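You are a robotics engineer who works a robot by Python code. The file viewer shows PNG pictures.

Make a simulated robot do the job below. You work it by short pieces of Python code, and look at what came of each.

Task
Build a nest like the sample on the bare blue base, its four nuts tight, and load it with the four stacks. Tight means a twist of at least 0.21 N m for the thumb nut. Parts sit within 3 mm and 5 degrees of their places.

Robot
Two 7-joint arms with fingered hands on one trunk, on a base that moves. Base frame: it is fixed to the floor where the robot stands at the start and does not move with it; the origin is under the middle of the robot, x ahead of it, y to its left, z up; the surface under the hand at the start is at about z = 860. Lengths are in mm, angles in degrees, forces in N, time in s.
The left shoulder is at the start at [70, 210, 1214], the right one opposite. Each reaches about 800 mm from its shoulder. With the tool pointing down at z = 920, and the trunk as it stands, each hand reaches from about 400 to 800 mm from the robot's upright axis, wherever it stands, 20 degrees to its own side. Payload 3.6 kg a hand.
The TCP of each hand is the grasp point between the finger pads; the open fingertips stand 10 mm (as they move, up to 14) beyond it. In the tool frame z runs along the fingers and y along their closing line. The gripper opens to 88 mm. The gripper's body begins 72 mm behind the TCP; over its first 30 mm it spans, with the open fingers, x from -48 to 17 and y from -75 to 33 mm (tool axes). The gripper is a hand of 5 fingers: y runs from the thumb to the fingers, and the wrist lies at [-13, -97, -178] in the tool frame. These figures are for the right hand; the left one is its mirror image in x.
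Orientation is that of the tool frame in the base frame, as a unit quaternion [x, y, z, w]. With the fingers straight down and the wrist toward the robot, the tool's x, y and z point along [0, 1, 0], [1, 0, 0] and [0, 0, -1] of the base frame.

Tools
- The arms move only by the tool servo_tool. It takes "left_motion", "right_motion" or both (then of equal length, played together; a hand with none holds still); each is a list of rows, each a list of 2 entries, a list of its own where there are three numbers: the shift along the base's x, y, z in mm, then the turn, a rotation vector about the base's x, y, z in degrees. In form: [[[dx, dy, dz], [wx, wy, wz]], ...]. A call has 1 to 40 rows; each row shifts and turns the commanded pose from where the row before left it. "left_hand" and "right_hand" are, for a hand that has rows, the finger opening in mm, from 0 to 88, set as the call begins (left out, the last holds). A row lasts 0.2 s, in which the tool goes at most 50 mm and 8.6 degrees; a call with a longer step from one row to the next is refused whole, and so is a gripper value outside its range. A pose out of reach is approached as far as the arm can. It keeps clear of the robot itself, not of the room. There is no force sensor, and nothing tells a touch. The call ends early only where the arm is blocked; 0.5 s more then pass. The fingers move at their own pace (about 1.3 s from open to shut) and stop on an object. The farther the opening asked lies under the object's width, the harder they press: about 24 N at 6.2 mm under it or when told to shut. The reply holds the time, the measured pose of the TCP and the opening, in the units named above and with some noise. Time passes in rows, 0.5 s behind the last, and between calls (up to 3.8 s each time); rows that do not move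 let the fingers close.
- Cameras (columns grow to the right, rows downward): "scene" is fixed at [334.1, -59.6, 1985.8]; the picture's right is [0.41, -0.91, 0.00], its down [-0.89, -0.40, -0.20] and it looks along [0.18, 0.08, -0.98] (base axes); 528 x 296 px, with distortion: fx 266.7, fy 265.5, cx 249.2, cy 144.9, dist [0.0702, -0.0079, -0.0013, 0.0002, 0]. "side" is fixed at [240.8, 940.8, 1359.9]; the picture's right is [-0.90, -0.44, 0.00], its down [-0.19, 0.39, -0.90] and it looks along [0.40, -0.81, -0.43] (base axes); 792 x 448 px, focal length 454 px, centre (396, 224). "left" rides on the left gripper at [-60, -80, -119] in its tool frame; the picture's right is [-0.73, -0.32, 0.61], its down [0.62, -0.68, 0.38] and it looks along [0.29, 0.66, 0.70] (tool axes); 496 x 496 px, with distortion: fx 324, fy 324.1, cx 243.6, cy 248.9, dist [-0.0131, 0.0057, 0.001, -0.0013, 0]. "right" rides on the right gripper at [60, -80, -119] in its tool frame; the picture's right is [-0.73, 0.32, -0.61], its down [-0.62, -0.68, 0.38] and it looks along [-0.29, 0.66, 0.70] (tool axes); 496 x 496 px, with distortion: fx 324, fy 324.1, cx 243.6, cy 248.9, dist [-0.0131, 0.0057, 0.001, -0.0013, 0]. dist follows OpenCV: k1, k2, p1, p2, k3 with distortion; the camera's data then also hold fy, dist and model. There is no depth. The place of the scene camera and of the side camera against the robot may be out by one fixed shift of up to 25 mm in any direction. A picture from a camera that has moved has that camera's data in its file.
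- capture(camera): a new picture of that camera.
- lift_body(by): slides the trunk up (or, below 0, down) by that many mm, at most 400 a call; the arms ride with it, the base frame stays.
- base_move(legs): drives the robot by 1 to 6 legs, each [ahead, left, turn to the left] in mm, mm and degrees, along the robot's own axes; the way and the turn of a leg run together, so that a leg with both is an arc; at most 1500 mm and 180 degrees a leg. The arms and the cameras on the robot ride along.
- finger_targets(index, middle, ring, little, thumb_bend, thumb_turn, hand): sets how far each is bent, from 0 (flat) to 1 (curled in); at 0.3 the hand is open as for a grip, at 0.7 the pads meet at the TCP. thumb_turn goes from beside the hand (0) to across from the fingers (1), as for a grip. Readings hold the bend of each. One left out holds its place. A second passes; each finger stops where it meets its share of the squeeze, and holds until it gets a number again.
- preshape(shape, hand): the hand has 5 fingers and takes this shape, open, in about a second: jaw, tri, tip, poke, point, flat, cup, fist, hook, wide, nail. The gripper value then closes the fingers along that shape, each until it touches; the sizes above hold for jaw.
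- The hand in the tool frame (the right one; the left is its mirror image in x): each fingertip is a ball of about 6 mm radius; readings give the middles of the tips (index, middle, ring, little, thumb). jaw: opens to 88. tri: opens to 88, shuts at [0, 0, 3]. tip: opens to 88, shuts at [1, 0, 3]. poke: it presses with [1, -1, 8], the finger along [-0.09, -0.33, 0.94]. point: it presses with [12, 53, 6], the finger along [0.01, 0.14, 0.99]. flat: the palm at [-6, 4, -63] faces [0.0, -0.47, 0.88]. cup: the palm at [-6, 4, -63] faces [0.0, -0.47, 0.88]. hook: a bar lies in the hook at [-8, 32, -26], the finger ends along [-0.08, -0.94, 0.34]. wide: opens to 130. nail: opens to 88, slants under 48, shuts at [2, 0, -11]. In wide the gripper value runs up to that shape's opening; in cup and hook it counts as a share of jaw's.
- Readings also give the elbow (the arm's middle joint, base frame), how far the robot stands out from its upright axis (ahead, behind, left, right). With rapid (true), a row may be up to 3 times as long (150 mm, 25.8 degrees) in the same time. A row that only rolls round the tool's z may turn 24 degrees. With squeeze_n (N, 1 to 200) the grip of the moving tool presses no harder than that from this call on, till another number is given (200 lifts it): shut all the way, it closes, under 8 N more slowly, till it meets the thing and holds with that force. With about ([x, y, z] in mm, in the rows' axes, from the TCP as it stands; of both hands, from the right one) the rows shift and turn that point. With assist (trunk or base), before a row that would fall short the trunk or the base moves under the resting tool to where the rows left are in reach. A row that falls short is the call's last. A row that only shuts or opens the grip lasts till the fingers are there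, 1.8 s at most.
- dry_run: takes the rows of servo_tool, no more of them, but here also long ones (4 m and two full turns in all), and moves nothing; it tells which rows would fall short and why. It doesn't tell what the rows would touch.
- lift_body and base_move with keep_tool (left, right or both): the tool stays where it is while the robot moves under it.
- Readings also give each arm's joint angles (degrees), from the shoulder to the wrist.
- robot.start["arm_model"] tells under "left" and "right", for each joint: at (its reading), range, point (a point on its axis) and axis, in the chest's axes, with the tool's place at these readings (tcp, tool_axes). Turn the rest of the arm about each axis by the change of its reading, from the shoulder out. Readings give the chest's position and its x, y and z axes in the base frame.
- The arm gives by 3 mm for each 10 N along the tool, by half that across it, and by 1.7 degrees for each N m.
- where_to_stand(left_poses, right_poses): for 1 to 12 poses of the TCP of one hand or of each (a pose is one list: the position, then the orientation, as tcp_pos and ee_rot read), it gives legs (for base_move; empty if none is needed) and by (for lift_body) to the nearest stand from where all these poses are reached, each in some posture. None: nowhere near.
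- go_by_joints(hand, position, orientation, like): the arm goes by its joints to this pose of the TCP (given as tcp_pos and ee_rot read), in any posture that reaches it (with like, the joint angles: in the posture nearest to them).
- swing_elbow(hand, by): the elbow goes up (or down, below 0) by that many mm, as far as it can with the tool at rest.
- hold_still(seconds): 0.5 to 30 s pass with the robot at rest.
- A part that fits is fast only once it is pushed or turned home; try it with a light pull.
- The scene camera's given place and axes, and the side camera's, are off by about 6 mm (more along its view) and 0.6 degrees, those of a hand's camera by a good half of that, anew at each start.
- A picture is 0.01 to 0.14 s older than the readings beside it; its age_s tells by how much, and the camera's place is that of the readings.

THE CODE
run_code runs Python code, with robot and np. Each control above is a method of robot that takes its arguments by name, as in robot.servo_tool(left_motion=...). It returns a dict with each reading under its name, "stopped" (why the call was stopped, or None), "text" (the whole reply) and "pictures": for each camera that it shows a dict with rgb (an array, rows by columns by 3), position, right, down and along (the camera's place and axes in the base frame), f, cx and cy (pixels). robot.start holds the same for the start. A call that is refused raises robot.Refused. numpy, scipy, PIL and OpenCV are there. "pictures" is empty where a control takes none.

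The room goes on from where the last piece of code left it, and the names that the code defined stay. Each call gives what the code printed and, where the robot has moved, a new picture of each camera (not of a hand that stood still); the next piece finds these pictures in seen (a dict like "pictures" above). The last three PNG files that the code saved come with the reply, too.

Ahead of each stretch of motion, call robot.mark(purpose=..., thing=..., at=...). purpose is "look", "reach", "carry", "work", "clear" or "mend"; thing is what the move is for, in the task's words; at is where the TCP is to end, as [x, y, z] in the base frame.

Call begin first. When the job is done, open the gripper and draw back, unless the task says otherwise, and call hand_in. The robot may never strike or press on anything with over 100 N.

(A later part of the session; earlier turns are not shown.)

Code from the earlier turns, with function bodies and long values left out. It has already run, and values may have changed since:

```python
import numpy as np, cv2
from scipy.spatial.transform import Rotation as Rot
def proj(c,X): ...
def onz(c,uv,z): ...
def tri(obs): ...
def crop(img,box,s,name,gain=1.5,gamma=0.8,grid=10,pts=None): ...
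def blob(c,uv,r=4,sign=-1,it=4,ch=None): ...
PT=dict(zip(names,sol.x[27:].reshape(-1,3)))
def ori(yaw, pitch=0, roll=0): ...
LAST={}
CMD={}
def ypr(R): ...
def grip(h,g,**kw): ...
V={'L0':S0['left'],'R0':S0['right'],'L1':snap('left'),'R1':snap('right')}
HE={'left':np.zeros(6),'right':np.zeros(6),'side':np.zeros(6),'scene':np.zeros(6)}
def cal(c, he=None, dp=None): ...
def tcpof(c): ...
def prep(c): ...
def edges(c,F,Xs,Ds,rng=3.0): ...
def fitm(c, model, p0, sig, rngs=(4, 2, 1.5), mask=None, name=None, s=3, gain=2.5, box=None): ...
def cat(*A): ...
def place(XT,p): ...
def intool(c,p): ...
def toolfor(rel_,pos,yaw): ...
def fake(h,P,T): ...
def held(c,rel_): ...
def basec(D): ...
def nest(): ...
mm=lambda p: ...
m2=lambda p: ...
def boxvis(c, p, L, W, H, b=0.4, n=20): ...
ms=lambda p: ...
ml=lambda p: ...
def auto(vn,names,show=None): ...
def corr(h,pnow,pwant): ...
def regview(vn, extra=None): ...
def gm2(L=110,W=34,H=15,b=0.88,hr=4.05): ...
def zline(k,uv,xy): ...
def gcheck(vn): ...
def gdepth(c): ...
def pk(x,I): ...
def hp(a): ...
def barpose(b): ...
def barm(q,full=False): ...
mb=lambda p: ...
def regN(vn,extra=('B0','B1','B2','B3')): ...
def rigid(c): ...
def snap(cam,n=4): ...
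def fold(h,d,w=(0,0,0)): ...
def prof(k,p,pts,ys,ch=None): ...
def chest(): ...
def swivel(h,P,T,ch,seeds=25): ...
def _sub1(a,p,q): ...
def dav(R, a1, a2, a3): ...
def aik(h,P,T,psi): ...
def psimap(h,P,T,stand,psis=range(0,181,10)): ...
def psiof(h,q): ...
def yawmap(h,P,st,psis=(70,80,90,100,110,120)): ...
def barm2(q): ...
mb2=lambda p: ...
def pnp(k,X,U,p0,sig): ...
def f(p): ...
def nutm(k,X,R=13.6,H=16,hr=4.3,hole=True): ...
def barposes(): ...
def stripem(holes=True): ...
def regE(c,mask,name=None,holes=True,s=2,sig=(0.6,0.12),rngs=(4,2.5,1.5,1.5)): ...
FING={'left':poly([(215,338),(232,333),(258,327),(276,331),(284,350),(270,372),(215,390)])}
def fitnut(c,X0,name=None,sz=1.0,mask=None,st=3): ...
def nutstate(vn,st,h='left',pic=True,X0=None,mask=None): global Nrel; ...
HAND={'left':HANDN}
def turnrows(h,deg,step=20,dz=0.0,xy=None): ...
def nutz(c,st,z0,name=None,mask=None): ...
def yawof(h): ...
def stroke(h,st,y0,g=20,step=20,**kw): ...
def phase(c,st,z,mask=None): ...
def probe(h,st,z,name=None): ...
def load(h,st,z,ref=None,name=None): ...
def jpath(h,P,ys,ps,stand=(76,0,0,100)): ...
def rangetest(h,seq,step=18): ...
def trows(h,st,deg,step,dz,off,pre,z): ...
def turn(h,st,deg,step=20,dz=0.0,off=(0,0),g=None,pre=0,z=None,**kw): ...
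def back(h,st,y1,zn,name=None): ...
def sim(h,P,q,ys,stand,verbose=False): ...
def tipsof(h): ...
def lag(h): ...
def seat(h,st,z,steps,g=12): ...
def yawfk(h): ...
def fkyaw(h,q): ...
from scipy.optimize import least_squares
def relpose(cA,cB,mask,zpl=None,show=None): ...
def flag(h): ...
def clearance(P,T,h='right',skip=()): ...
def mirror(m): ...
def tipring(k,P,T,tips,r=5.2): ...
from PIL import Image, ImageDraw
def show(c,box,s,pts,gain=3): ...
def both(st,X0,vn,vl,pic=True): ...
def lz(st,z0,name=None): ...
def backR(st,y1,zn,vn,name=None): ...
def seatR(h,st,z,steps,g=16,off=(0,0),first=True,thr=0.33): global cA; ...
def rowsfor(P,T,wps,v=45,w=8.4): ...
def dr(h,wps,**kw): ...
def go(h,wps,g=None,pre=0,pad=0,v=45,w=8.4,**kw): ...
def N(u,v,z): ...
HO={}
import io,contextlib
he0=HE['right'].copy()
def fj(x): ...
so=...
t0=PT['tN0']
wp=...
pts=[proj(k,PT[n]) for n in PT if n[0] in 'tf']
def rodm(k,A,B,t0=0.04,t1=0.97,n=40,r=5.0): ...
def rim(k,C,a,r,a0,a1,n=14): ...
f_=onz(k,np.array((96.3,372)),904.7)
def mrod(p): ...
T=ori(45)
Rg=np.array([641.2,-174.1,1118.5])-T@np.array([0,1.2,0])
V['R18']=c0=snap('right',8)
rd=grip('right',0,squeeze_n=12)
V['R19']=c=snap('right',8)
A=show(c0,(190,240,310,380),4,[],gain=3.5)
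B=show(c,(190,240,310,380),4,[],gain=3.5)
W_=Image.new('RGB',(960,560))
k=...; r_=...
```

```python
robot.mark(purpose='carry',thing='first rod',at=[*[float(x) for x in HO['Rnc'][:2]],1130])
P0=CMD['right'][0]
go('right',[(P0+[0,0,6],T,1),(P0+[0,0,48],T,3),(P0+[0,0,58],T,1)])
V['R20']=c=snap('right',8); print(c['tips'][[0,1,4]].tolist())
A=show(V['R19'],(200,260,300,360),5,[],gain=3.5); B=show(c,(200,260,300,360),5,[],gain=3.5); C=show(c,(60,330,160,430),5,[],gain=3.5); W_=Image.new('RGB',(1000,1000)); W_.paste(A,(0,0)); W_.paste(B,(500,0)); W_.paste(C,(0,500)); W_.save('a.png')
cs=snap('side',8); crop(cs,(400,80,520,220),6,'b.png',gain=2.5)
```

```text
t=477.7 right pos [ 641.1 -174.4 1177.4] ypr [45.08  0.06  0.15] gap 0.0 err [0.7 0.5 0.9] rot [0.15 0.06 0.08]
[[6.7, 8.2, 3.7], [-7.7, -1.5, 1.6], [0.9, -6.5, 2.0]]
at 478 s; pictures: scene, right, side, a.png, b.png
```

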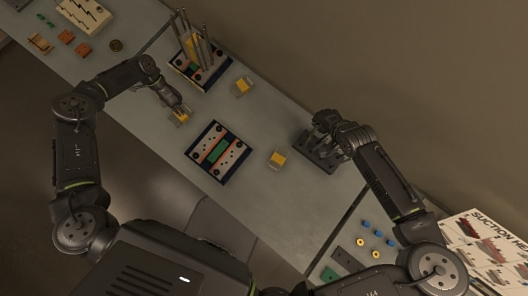

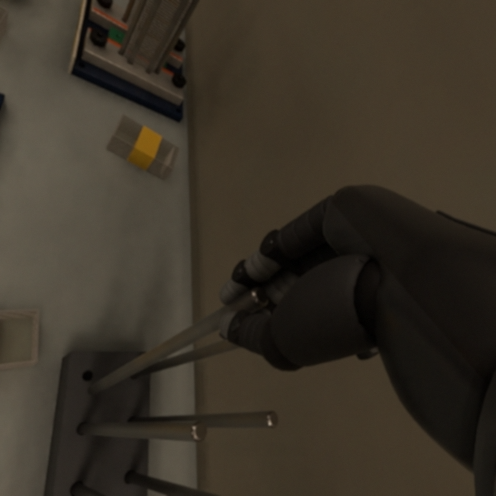

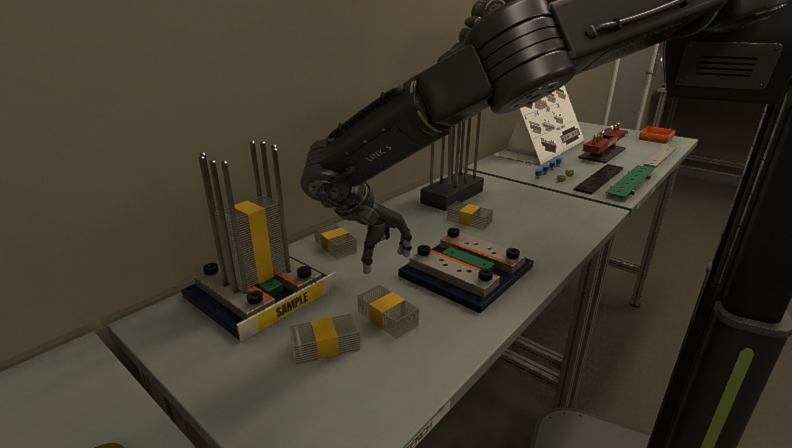

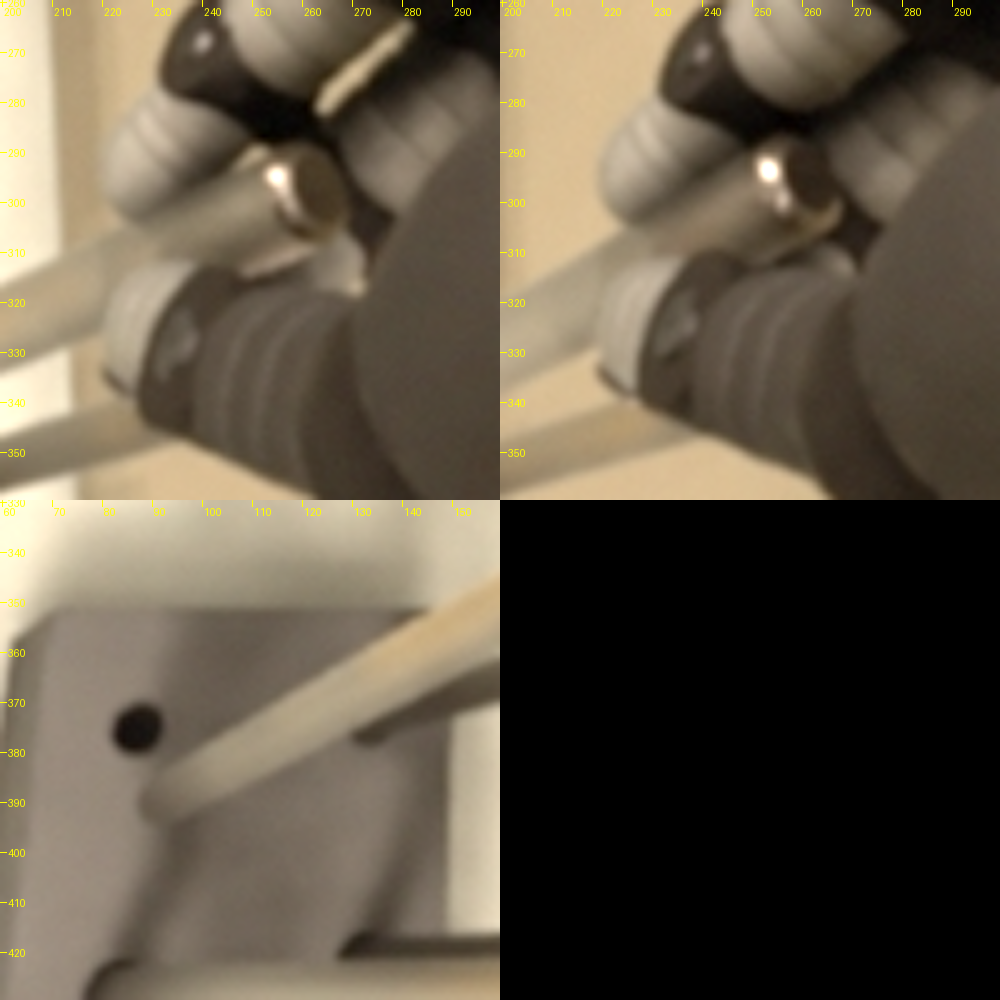

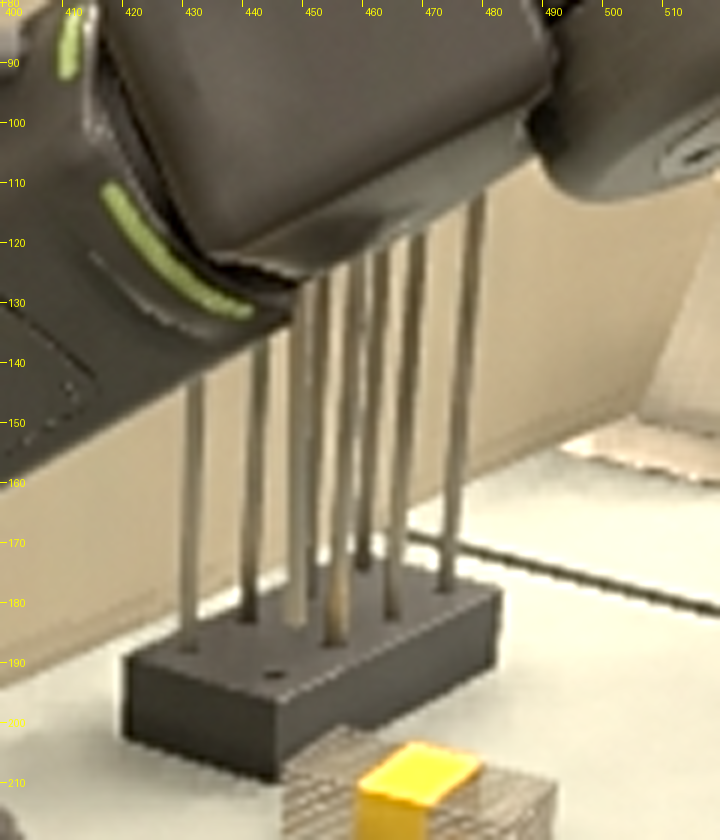

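```python
k=cal(c); ks=cal(cs); P,T=tcpof(c); V['L51']=cl=snap('left',8); regE(cl,HAND['left'],sig=(1.5,0.2)); kl=cal(cl)
B0,e_=tri([(k,np.array([91.5,390.2])),(ks,np.array([448.7,183.6]))]); print(B0,e_)
A0=onz(k,np.array([260.5,296.5]),P[2]+16); print(A0,np.linalg.norm(A0-B0),'tool',T.T@(A0-P),T.T@(B0-P))
print(proj(kl,B0),proj(kl,(A0+B0)/2))
show(cl,(0,100,130,230),7,[proj(kl,B0+(A0-B0)*t) for t in np.linspace(0,1,30)],gain=2).save('a.png')
```

```text
regE dp [-0.44 -1.88 -1.   -0.08 -0.06  0.03] n 219 med 0.29
[ 637.68 -189.12  924.24] [0.6352044101794586, 0.17525118088223682]
[ 641.19 -170.06 1194.23] 270.6845737900591 tool [  2.77   3.08 -16.  ] [ -8.75 -12.71 253.98]
[ 75.1  192.69] [-10.95 150.79]
at 478 s; pictures: a.png
```

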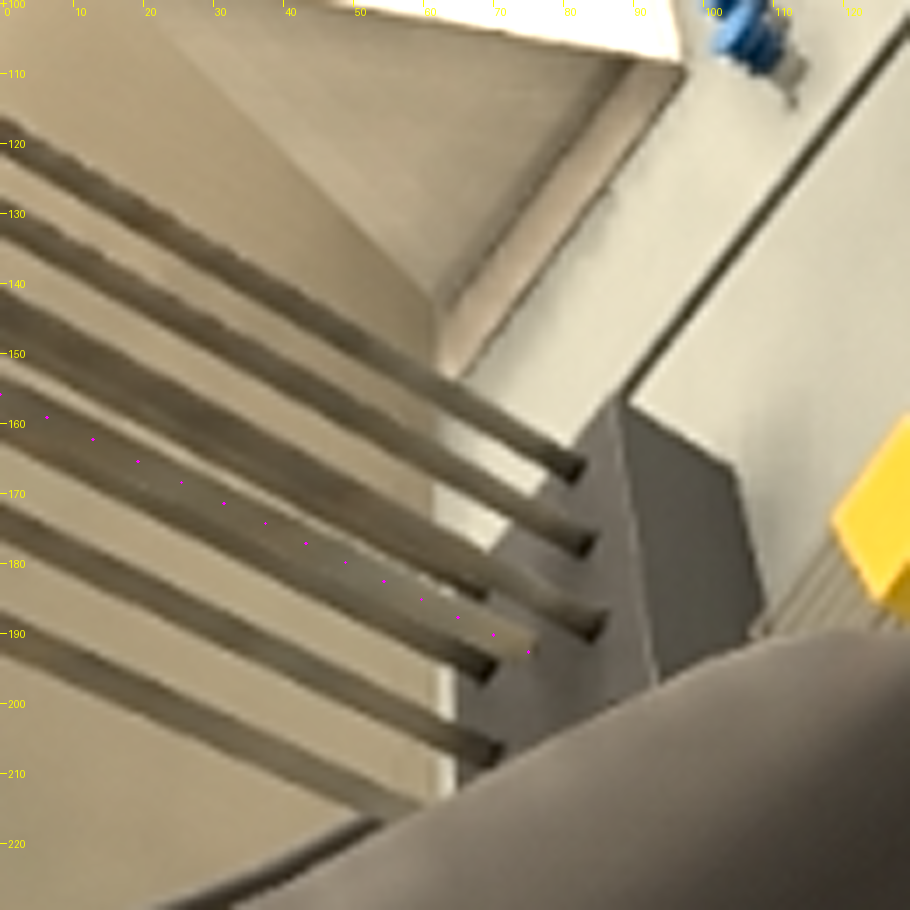

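```python
LROD=270.0
ROD=dict(a=T.T@(A0-P),b=T.T@(B0-P))
def rodtool(Q,yaw):
    ax=ROD['b']-ROD['a']; ax=ax/np.linalg.norm(ax); T0=ori(yaw); w=T0@ax; cr=np.cross(w,[0,0,-1.]); s=np.linalg.norm(cr)
    Tn=(Rot.from_rotvec(cr/s*np.arcsin(s)).as_matrix() if s>1e-9 else np.eye(3))@T0
    return np.array(Q,float)-Tn@ROD['b'],Tn
fold('right',P-CMD['right'][0])
H=HO['Rnc']
wp=[(*rodtool([630,-168,928],45),1),(*rodtool([612,-140,930],45),1),rodtool(np.r_[H[:2]+[14,-20],926],45),(*rodtool(np.r_[H[:2]+[4,-5],917],45),1),(*rodtool(np.r_[H[:2],907],45),2)]
print([w[0].round() for w in wp],ypr(wp[-1][1]))
rd=go('right',wp,v=36,pad=2); print(rd['right_joint angles'])
```

```text
[array([ 630., -171., 1182.]), array([ 612., -143., 1184.]), array([ 446.,   70., 1180.]), array([ 436.,   85., 1171.]), array([ 432.,   90., 1161.])] [45.07  3.35  2.44]
t=481.6 right pos [ 433.1   88.  1160.1] ypr [45.1   3.21  2.44] gap 0.0 err [ 1.3 -1.5 -1.3] rot [-0.09  0.1   0.04]
[94.3, 17.0, -107.8, 128.8, 41.2, -61.6, 84.1]
at 482 s; pictures: scene, right, side
```

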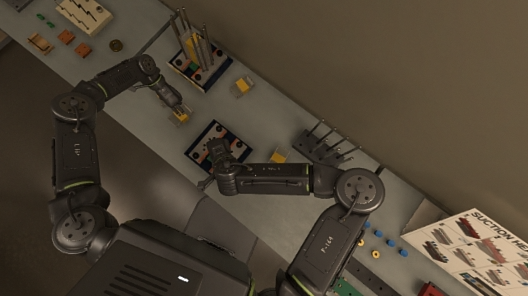

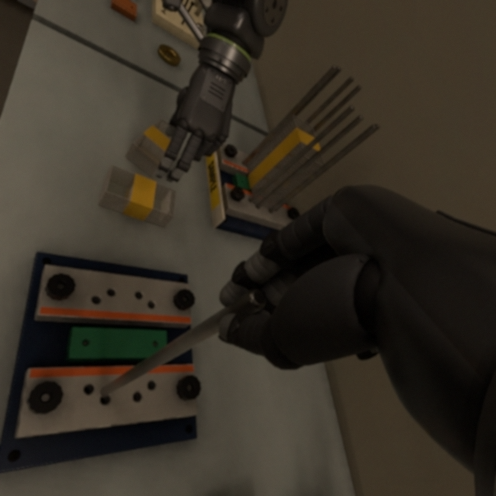

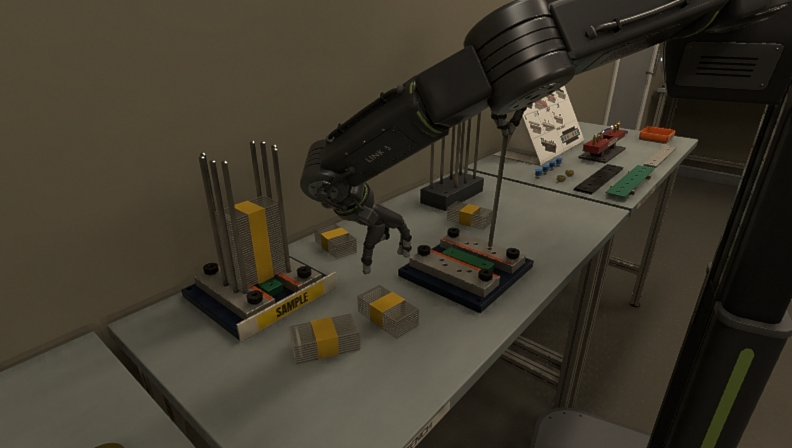

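```python
def maskR():
    m=HAND['right'].copy(); return m
def views(n=8):
    c=snap('right',n); cl=snap('left',n); cs=snap('side',n)
    with contextlib.redirect_stdout(io.StringIO()) as s:
        regE(c,HAND['right'],sig=(1.5,0.2),rngs=(3,2,1.5,1.5)); regE(cl,HAND['left'],sig=(1.5,0.15))
    print(s.getvalue().replace('\n',' |'))
    return c,cl,cs
c,cl,cs=views(); V['R21'],V['L52']=c,cl; k,kl,ks=cal(c),cal(cl),cal(cs); P,T=tcpof(c)
holes=lambda kk:[proj(kk,h_+[5.5*np.cos(a),5.5*np.sin(a),0]) for h_ in HO.values() for a in np.linspace(0,6.28,10)]
show(c,(60,350,170,420),9,holes(k),gain=2.5).save('a.png'); show(cl,(140,80,290,230),6,holes(kl),gain=1.8).save('b.png'); show(cs,(440,200,530,280),10,holes(ks),gain=1.8).save('c.png')
```

```text
regE dp [-0.51 -1.49  1.62  0.04  0.03 -0.06] n 280 med 0.29 |  regE dp [-0.36 -1.21 -2.64 -0.1  -0.    0.05] n 226 med 0.23 |
at 482 s; pictures: a.png, b.png, c.png
```

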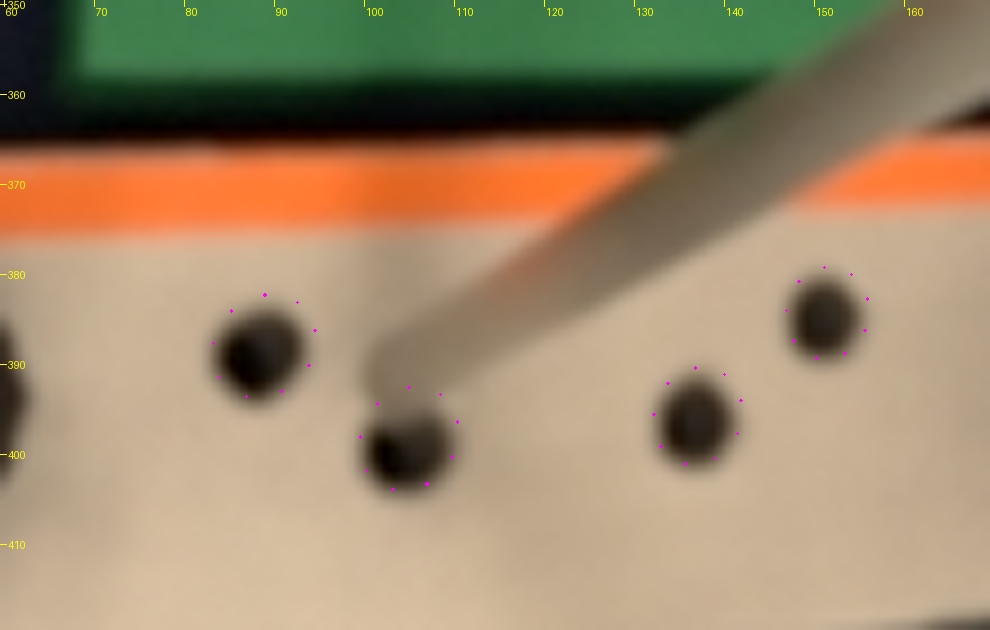

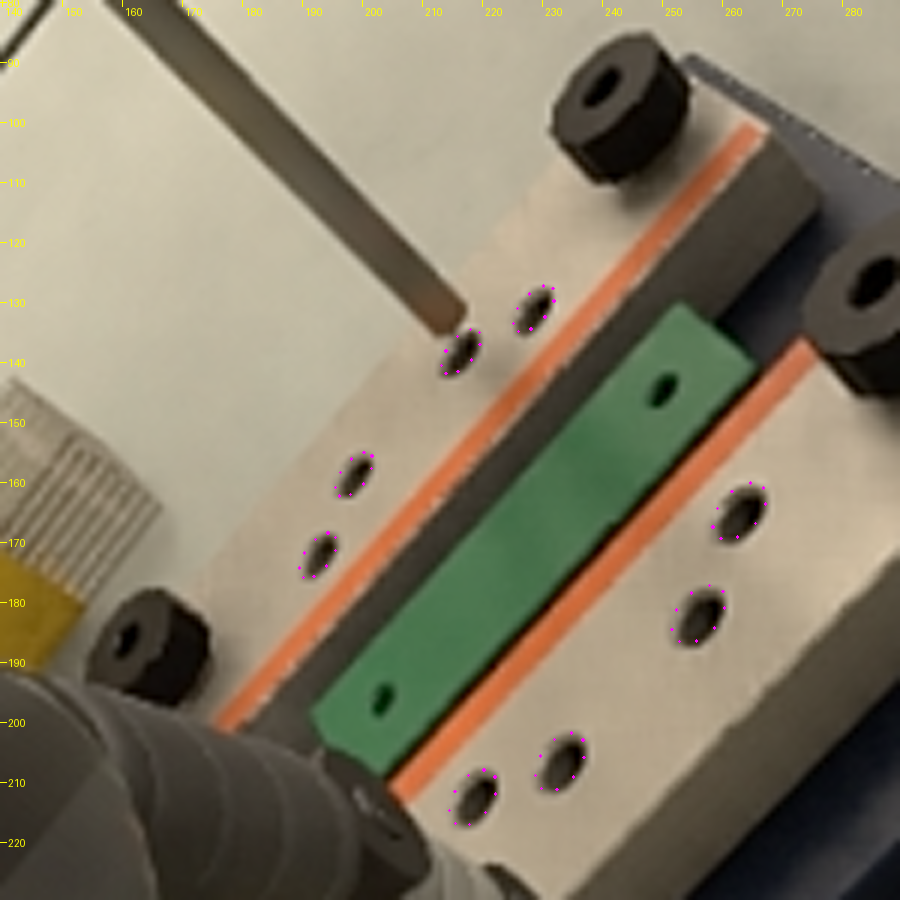

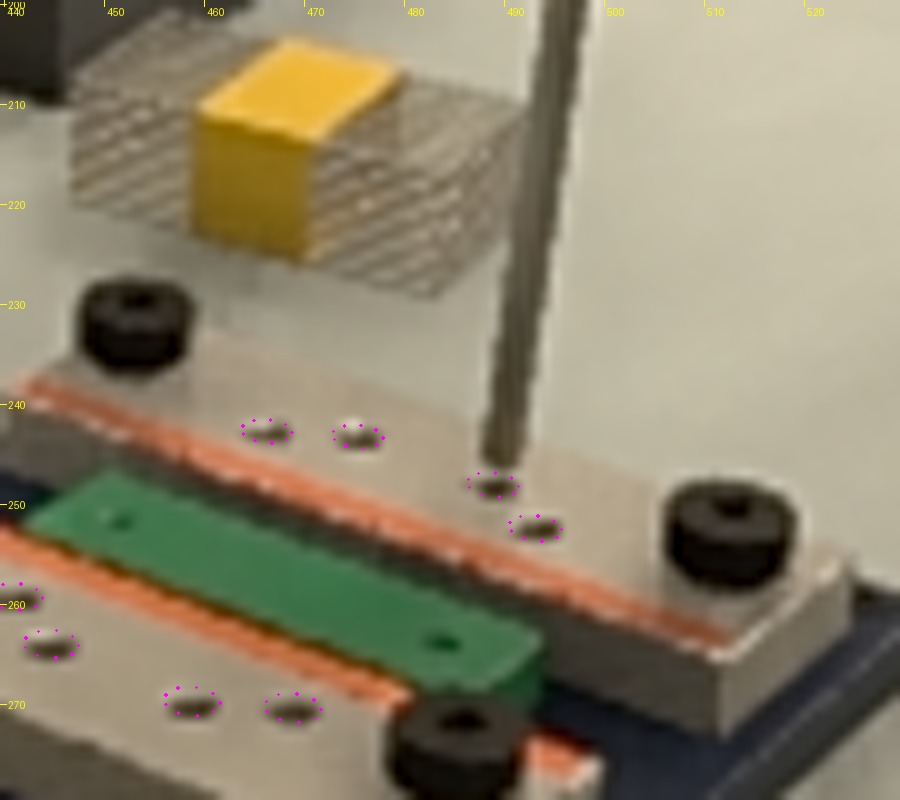

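```python
PLACED=[]
def segd(p,a,b):
    t=np.clip((p-a)@(b-a)/((b-a)@(b-a)),0,1); return np.linalg.norm(p-a-t*(b-a))
def trim(c,H,A,B,mask=None,verbose=True):
    k=cal(c); rods=[(A,B)]+[(HO[n]+[0,0,250],HO[n]) for n in PLACED]; R_=[];Wt=[]
    for n,h_ in HO.items():
        if n in PLACED: continue
        X=h_-[0,0,0.8]; u=proj(k,X); s=k['f']/((X-k['position'])@k['along'])
        if not(8<u[0]<k['rgb'].shape[1]-8 and 8<u[1]<k['rgb'].shape[0]-8): continue
        if mask is not None and mask[int(u[1]),int(u[0])]: continue
        if min(segd(u,proj(k,b+(a-b)*0.6),proj(k,b)) for a,b in rods)<13*s: continue
        R_.append(blob(c,u,6.5*s+1)-u); Wt.append(1/(1+(np.linalg.norm(h_-H)/60)**2))
    if not R_: print('   no holes',c['cam']); return k
    R_=np.array(R_);Wt=np.array(Wt); m_=np.median(R_,0); g=np.linalg.norm(R_-m_,axis=1)<0.7; m_=(R_[g]*Wt[g,None]).sum(0)/Wt[g].sum() if g.any() else m_
    if c['cam']!='right':
        v=proj(k,H+[0,0,10])-proj(k,H); v/=np.linalg.norm(v); m_=m_-(m_@v)*v
    if verbose: print('   trim',c['cam'],m_.round(2),len(R_),R_.std(0).round(2))
    k=dict(k); k['cx']+=m_[0]; k['cy']+=m_[1]; return k
def fitrod(cs_,H,A,B,name=None,rngs=(5,2.5,1.5,1.5),zmin=None):
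    ks_=[trim(c,H,A,B,HAND.get(c['cam'])) for c in cs_]; Fs=[prep(c) for c in cs_]; p=np.r_[A,B]; p0=p.copy()
    def model(k,cam,p):
        A,B=p[:3],p[3:]; a=(B-A)/np.linalg.norm(B-A); t1=0.985 if zmin is None else min(0.985,(A[2]-zmin-2)/(A[2]-B[2]))
        M=[rodm(k,A,B,0.16 if cam=='right' else 0.3,t1,60,4.9)]
        if cam=='left' and zmin is None: M.append(rim(k,B-a*0.3,a,4.5,130,230,10))
        if cam=='right': M.append(rim(k,A,a,3.3,-50,50,8))
        return cat(*M)
    for rng in rngs:
        D=[]
        for c,k,F in zip(cs_,ks_,Fs):
            X,Tn=model(k,c['cam'],p); rg=rng if c['cam']!='side' else max(1.2,rng/2.5); E,nr,ok=edges(k,F,X,Tn,rg); h_,w_=k['rgb'].shape[:2]
            u=proj(k,X); ok&=(u[:,0]>3)&(u[:,1]>3)&(u[:,0]<w_-4)&(u[:,1]<h_-4); q=np.clip(E.round().astype(int),0,[w_-1,h_-1])
            if c['cam']=='left': ok&=~HAND['left'][q[:,1],q[:,0]]
            if c['cam']=='side': ok&=X[:,2]<1095
            for n in PLACED:
                a_,b_=proj(k,HO[n]+[0,0,160]),proj(k,HO[n]); a2=proj(k,HO[n]+[0,0,250]); s=k['f']/np.maximum(50,(X-k['position'])@k['along'])
                if c['cam']=='right' or True: ok&=np.array([min(segd(x,a_,b_),segd(x,a2,a_)) for x in u])>5*s+2.0
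            D.append((k,c['cam'],E,nr,ok))
        def f(p,split=False):
            out=[((proj(k,model(k,cam,p)[0])-E)*nr).sum(1)[ok]/(0.5 if cam!='side' else 0.6) for k,cam,E,nr,ok in D]
            if split: return out
            return np.concatenate(out+[np.repeat((np.linalg.norm(p[:3]-p[3:])-LROD)/0.6/3,9),np.repeat((p-p0)/np.array([4,4,2,8,8,3])/2,4)])
        so=least_squares(f,p,loss='cauchy',f_scale=1.0); p=so.x
    st_=[(cam,int(ok.sum()),round(float(np.median(np.abs(o_))*0.5),2) if len(o_) else None) for (k,cam,E,nr,ok),o_ in zip(D,f(p,True))]
    A,B=p[:3],p[3:]; ax=(A-B)/np.linalg.norm(A-B)
    print('  ROD tip-hole',(B-H).round(2),'top-hole',(A-H).round(2),'tilt',np.degrees(ax[:2]).round(2),'L',np.linalg.norm(A-B).round(1),st_)
    if name:
        W_=Image.new('RGB',(1200,800))
        for i,(c,(k,cam,E,nr,ok)) in enumerate(zip(cs_,D)):
            uv=proj(k,model(k,cam,p)[0])[ok]; hp_=[proj(k,H+[5.5*np.cos(a),5.5*np.sin(a),0]) for a in np.linspace(0,6.28,12)]; u=proj(k,H+[0,0,12]).astype(int); r=25 if cam!='side' else 20
            W_.paste(show(c,(u[0]-r,u[1]-r,u[0]+r,u[1]+r),200//r,list(uv)+hp_,gain=2.3 if cam=='right' else 1.8),(400*i,0))
            u=(proj(k,B+(A-B)*0.45) if cam!='right' else np.array([170,345])).astype(int); u=np.clip(u,100,[k['rgb'].shape[1]-100,k['rgb'].shape[0]-100]); W_.paste(show(c,(u[0]-100,u[1]-100,u[0]+100,u[1]+100),2,list(uv),gain=2.5),(400*i,400))
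        W_.save(name)
    return A,B
B1,e_=tri([(k,np.array([104,390.5])),(kl,np.array([214.7,133])),(ks,np.array([489.7,245.5]))]); A1=P+T@ROD['a']; print(B1,e_)
A1,B1=fitrod([c,cl,cs],H,A1,B1,'a.png'); print('tool',T.T@(A1-P),T.T@(B1-P),c['tips'][[0,1,4]].tolist())
```

```text
[442.86  84.81 907.74] [0.31070838399814427, 0.6007837934294318, 0.26011335158524634]
   trim right [-0.45 -0.35] 7 [0.15 0.57]
   trim left [-0.1  0.1] 7 [0.17 0.24]
   trim side [0.25 0.03] 7 [0.28 0.56]
  ROD tip-hole [11.3  -8.    9.68] top-hole [  0.83  -3.34 280.32] tilt [-2.22  0.99] L 270.9 [('right', 128, 0.48), ('left', 115, 0.3), ('side', 118, 0.24)]
tool [  2.14   4.   -15.3 ] [-20.83  -6.91 254.39] [[7.4, 6.5, 4.3], [-8.3, -3.2, 0.3], [0.2, -6.6, 1.6]]
at 482 s; pictures: a.png
```

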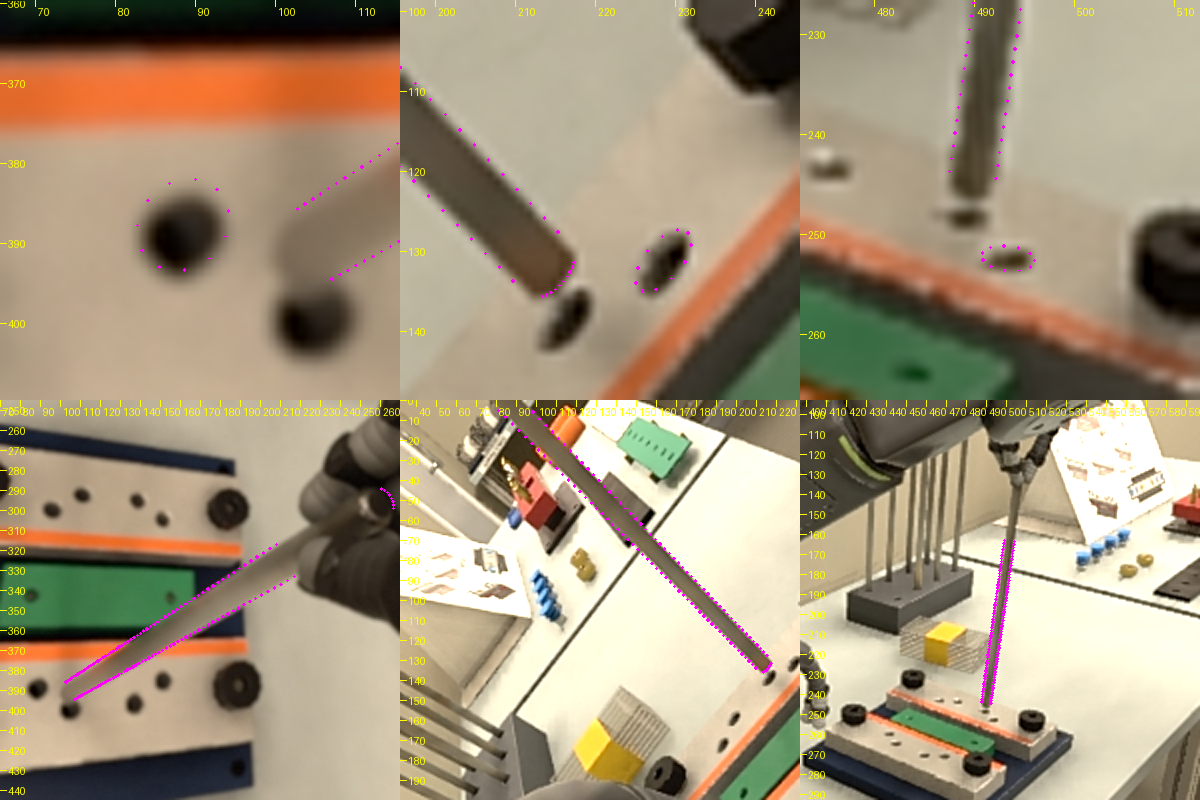

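```python
def holeobs(c,k,A,B,mask):
    rods=[(A,B)]+[(HO[n]+[0,0,250],HO[n]) for n in PLACED]; Xs=[];Us=[]
    for n,h_ in HO.items():
        if n in PLACED: continue
        X=h_-[0,0,0.8]; u=proj(k,X); s=k['f']/((X-k['position'])@k['along'])
        if not(8<u[0]<k['rgb'].shape[1]-8 and 8<u[1]<k['rgb'].shape[0]-8): continue
        if mask is not None and mask[int(u[1]),int(u[0])]: continue
        if min(segd(u,proj(k,b+(a-b)*0.6),proj(k,b)) for a,b in rods)<13*s: continue
        Xs.append(X);Us.append(blob(c,u,6.5*s+1))
    return np.array(Xs),np.array(Us)
def regH(c,A,B,extra=True):
    k=cal(c); Xs,Us=holeobs(c,k,A,B,HAND['right']); Xs=list(Xs);Us=list(Us); sg=[0.15]*len(Xs)
    rods=[(A,B)]+[(HO[n]+[0,0,250],HO[n]) for n in PLACED]
    for n in ('sFL','sFR','sNL','sNR'):
        X=np.r_[PT[n][:2],908.6]; u=proj(k,X); s=k['f']/((X-k['position'])@k['along'])
        if not(16<u[0]<480 and 16<u[1]<480) or HAND['right'][int(u[1]),int(u[0])]: continue
        if min(segd(u,proj(k,b+(a-b)*0.6),proj(k,b)) for a,b in rods)<21*s: continue
        X0=np.r_[PT[n][:2],914.3]; r_=fitm(k,lambda p:place(nutm(k,X0,13.5,11.8,4.4),p),[*X0,0,0,0],[1,1,.01,.01,.01,.01],rngs=(2.5,2)); Xs.append(X0);Us.append(proj(k,r_[0][:3]));sg.append(0.45)
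    Xs=np.array(Xs);Us=np.array(Us);sg=np.array(sg); pr=np.r_[[1.5]*3,[0.12]*3]; d0=np.array([0,-1,0,0.1,0.1,0])
    so=least_squares(lambda d:np.r_[((proj(cal(c,None,d),Xs)-Us)/sg[:,None]).ravel(),np.repeat((d-d0)/pr/3,9)],c['dp'],loss='soft_l1',x_scale=pr)
    c['dp']=so.x; print('   regH',so.x.round(2),len(Xs),'rms',(proj(cal(c),Xs)-Us).std(0).round(2))
regH(c,A1,B1); A1,B1=fitrod([c,cl,cs],H,A1,B1,None); P,T=tcpof(c)
def setrod(c,A,B):
    P,T=tcpof(c); ROD.update(a=T.T@(A-P),b=T.T@(B-P)); print('   in tool',ROD['a'].round(1),ROD['b'].round(1),c['tips'][[0,1,4]].tolist())
def rodmove(A,B,Q,upright=True):
    ax=(B-A)/np.linalg.norm(B-A); cr=np.cross(ax,[0,0,-1.]); dR=Rot.from_rotvec(cr).as_matrix() if upright else np.eye(3); Pc,Tc=CMD['right']
    return np.array(Q,float)+dR@(Pc-B),dR@Tc
def measure(H,name='a.png'):
    global LV
    c,cl,cs=LV=views(); P,T=tcpof(c); A,B=P+T@ROD['a'],P+T@ROD['b']; regH(c,A,B); P,T=tcpof(c); A,B=P+T@ROD['a'],P+T@ROD['b']
    A,B=fitrod([c,cl,cs],H,A,B,name); setrod(c,A,B); return A,B
setrod(c,A1,B1)
go('right',[(*rodmove(A1,B1,H+[0,0,5]),3)],pad=1)
A1,B1=measure(H)
```

```text
regH [ 0.82 -0.93 -1.34  0.05 -0.   -0.12] 11 rms [0.52 0.3 ]
   trim right [0.03 0.14] 7 [0.23 0.19]
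   trim left [-0.1  0.1] 7 [0.17 0.24]
   trim side [0.25 0.03] 7 [0.28 0.56]
  ROD tip-hole [11.54 -6.95 10.04] top-hole [  0.72  -3.03 278.8 ] tilt [-2.3   0.83] L 269.0 [('right', 128, 0.41), ('left', 116, 0.3), ('side', 118, 0.17)]
   in tool [  3.    2.9 -16.8] [-19.5  -7.3 251.1] [[7.4, 6.5, 4.3], [-8.3, -3.2, 0.3], [0.2, -6.6, 1.6]]
t=482.6 right pos [ 431.1   92.1 1155.2] ypr [45.24  2.49  4.5 ] gap 0.0 err [ 0.6 -0.7 -1.5] rot [ 0.02 -0.24  0.22]
  regE dp [-1.55 -1.97  1.82 -0.02  0.01 -0.11] n 268 med 0.33 |  regE dp [-0.4  -1.18 -2.55 -0.07 -0.01  0.07] n 225 med 0.29 |
   regH [-0.   -1.75 -1.16  0.03  0.03 -0.08] 11 rms [0.49 0.29]
   trim right [0.02 0.1 ] 7 [0.21 0.19]
   trim left [-0.05  0.05] 7 [0.2  0.18]
   trim side [0.25 0.03] 6 [0.16 0.21]
  ROD tip-hole [ 3.47 -0.65 -0.25] top-hole [ -0.91   0.16 273.37] tilt [-0.92  0.17] L 273.7 [('right', 124, 0.4), ('left', 117, 0.3), ('side', 120, 0.24)]
   in tool [  3.3   2.5 -16.8] [-22.3  -7.  255.5] [[7.4, 6.5, 4.3], [-8.3, -3.2, 0.3], [0.2, -6.6, 1.6]]
at 483 s; pictures: scene, right, side, a.png
```

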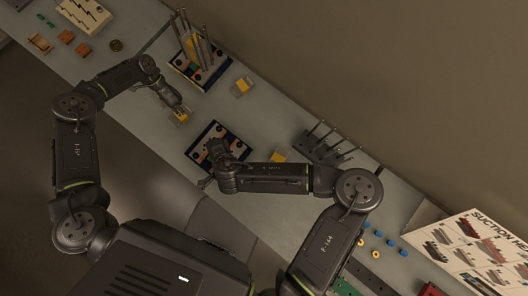

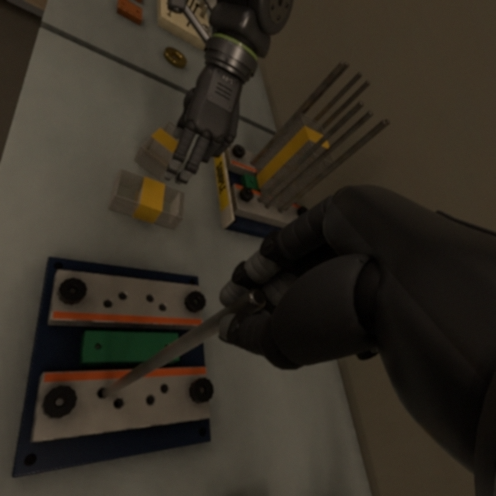

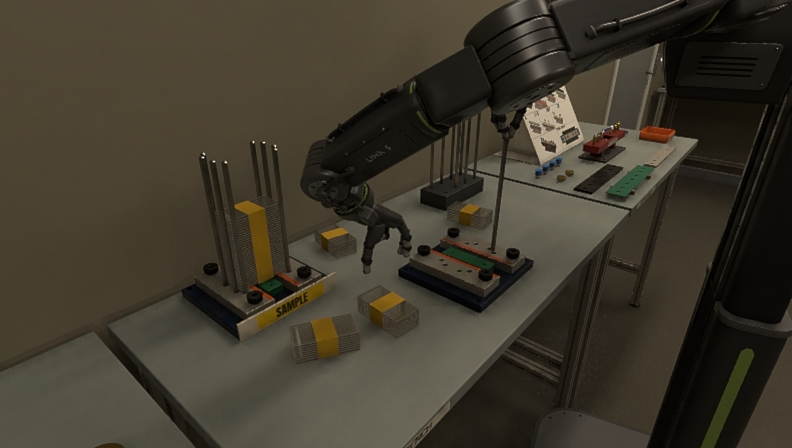

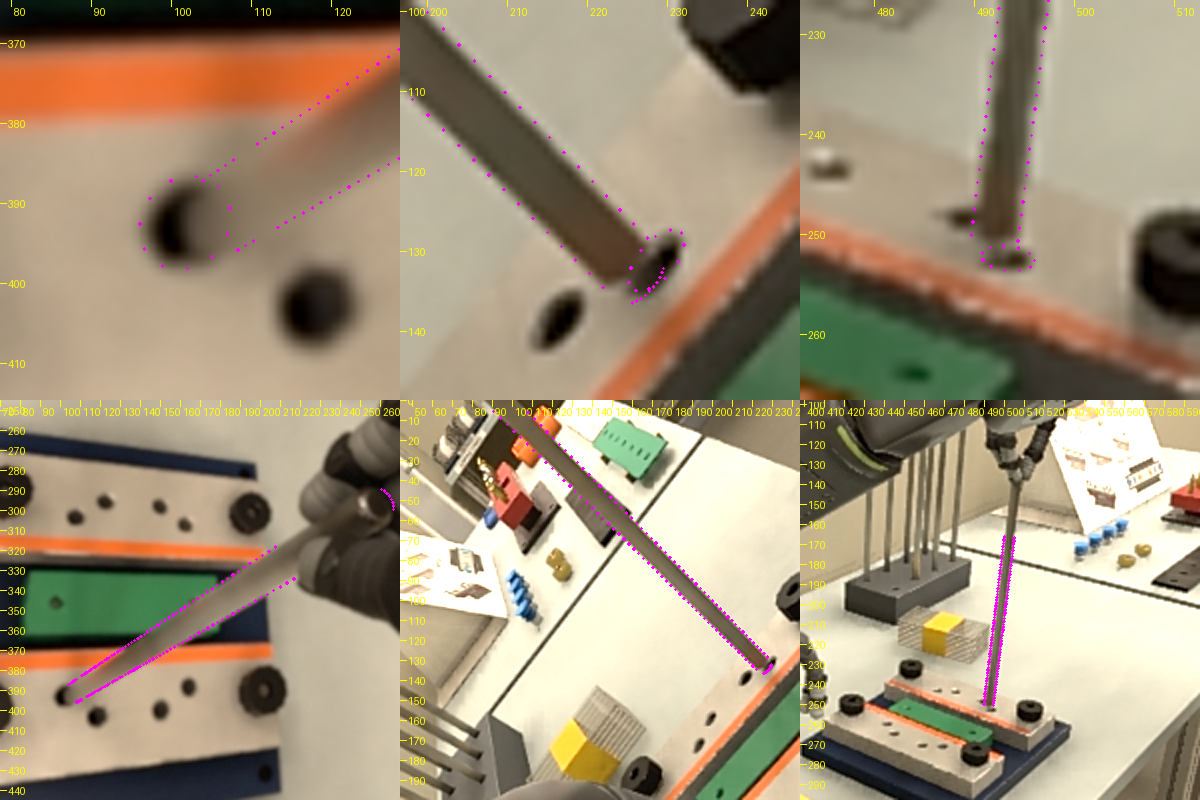

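```python
B1=A1+(B1-A1)/np.linalg.norm(B1-A1)*269.5; print(B1-H); setrod(LV[0],A1,B1)
lead=np.array([-1.1,0.7,0])
w1=rodmove(A1,B1,H+lead+[0,0,3.0]); w2=(w1[0]+[0,0,-5],w1[1]); w3=(w1[0]-lead+[0,0,-11],w1[1])
go('right',[(*w1,1),(*w2,1),(*w3,2)])
def measure(H,name='a.png',zmin=None):
    global LV
    c,cl,cs=LV=views(); P,T=tcpof(c); A,B=P+T@ROD['a'],P+T@ROD['b']
    if zmin: B=np.r_[H[:2],B[2]]
    regH(c,A,B); P,T=tcpof(c); A,B=P+T@ROD['a'],P+T@ROD['b']
    if zmin: B=np.r_[H[:2],B[2]]
    A,B=fitrod([c,cl,cs],H,A,B,name,zmin=zmin); setrod(c,A,B); return A,B
LROD=269.5
A1,B1=measure(H,zmin=898)
```

```text
[ 3.4  -0.64  3.91]
   in tool [  3.3   2.5 -16.8] [-21.9  -6.9 251.4] [[7.4, 6.5, 4.3], [-8.3, -3.2, 0.3], [0.2, -6.6, 1.6]]
t=483.9 right pos [ 432.6   92.3 1144.4] ypr [45.11  1.67  5.28] gap 0.0 err [ 1.4 -0.4 -0.4] rot [-0.18 -0.03  0.16]
  regE dp [-1.55 -2.38  2.78 -0.04  0.02 -0.06] n 258 med 0.29 |  regE dp [-0.37 -0.8  -2.19 -0.07 -0.04  0.06] n 228 med 0.27 |
   regH [ 0.18 -1.92 -0.79  0.02  0.02 -0.03] 11 rms [0.52 0.28]
   trim right [0.01 0.06] 7 [0.19 0.13]
   trim left [ 0.02 -0.02] 7 [0.2  0.18]
   trim side [0.2  0.02] 6 [0.16 1.57]
  ROD tip-hole [ 0.79  0.86 -8.72] top-hole [  0.49   1.27 260.73] tilt [-0.06  0.09] L 269.4 [('right', 93, 0.64), ('left', 50, 0.46), ('side', 39, 0.39)]
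   in tool [  2.9   3.3 -15.4] [-22.8  -4.7 252.7] [[7.1, 0.6, 1.6], [-8.8, -4.8, 1.0], [0.8, 3.1, -0.8]]
at 486 s; pictures: scene, right, side, a.png
```

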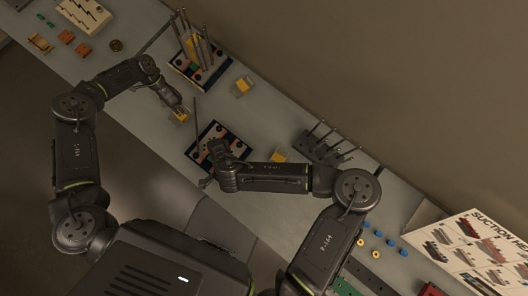

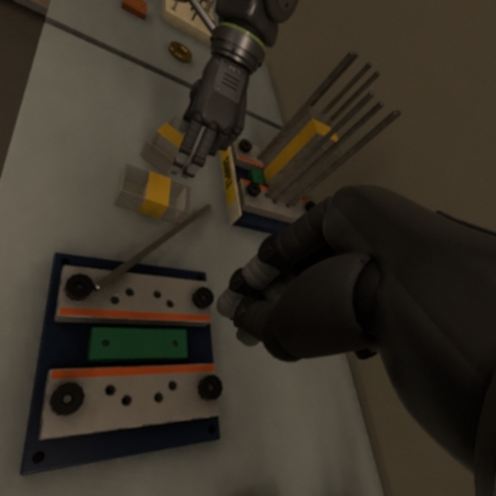

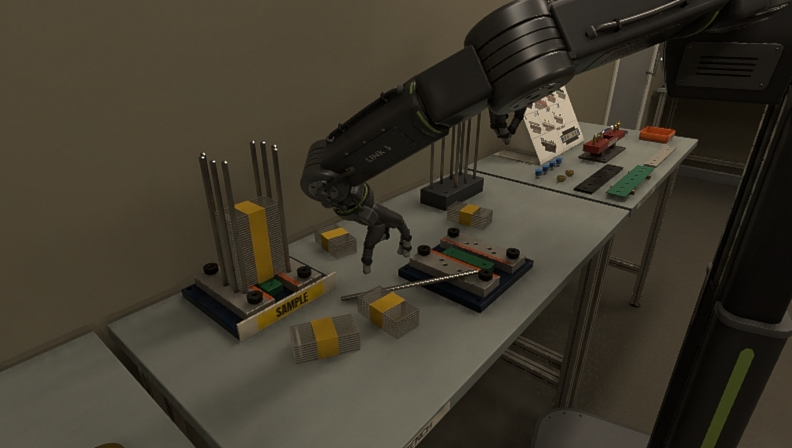

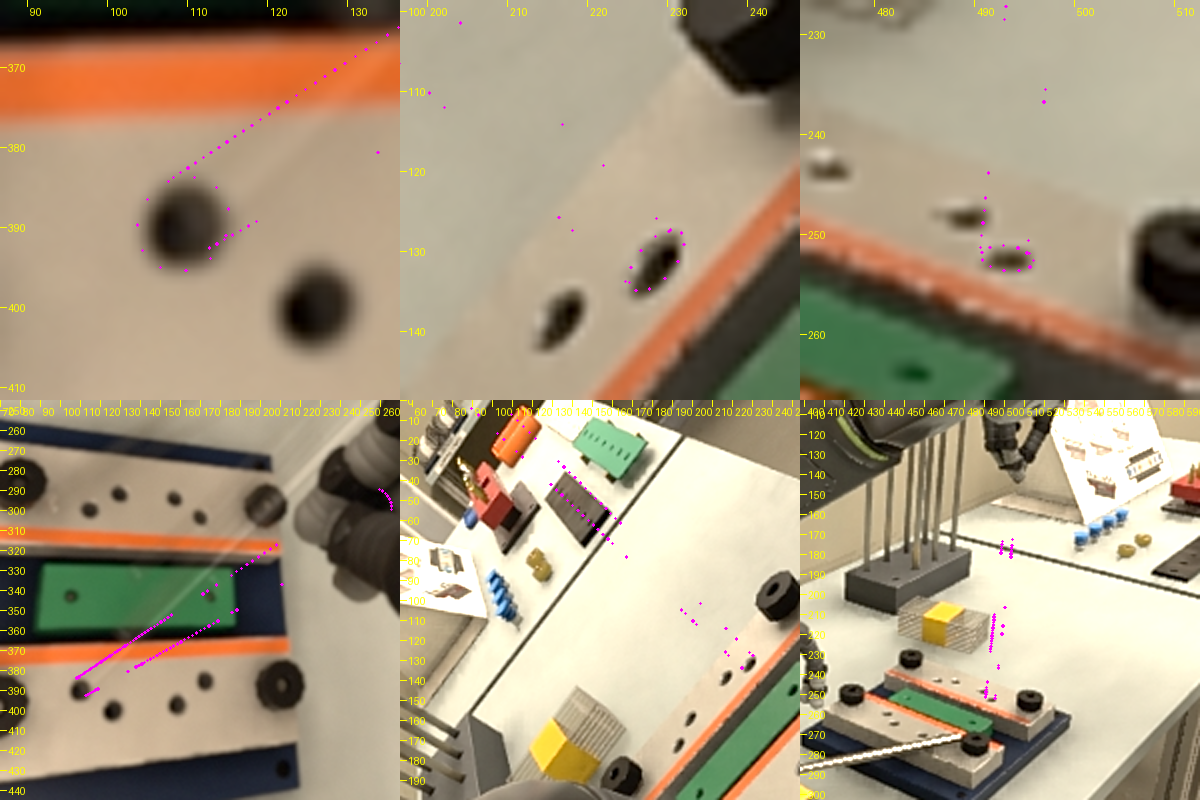

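```python
c1=snap('left',1); c2=snap('left',1); print(np.abs(c1['rgb']-c2['rgb']).mean())
V['L53']=cl=snap('left',8); regE(cl,HAND['left'],sig=(1.5,0.2)); V['R22']=c=snap('right',8); cs=snap('side',8); csc=snap('scene',8)
crop(cl,(0,0,496,496),2,'a.png',gain=1.8,grid=20); crop(cs,(280,210,560,380),4,'b.png',gain=2,grid=20); crop(c,(20,130,260,370),4,'c.png',gain=2.5,grid=20)
print(LAST['rd']['time'])
```

```text
5.8618155
  regE dp [-0.45 -0.88 -2.41 -0.1  -0.03  0.09] n 224 med 0.28
483.9
at 486 s; pictures: a.png, b.png, c.png
```

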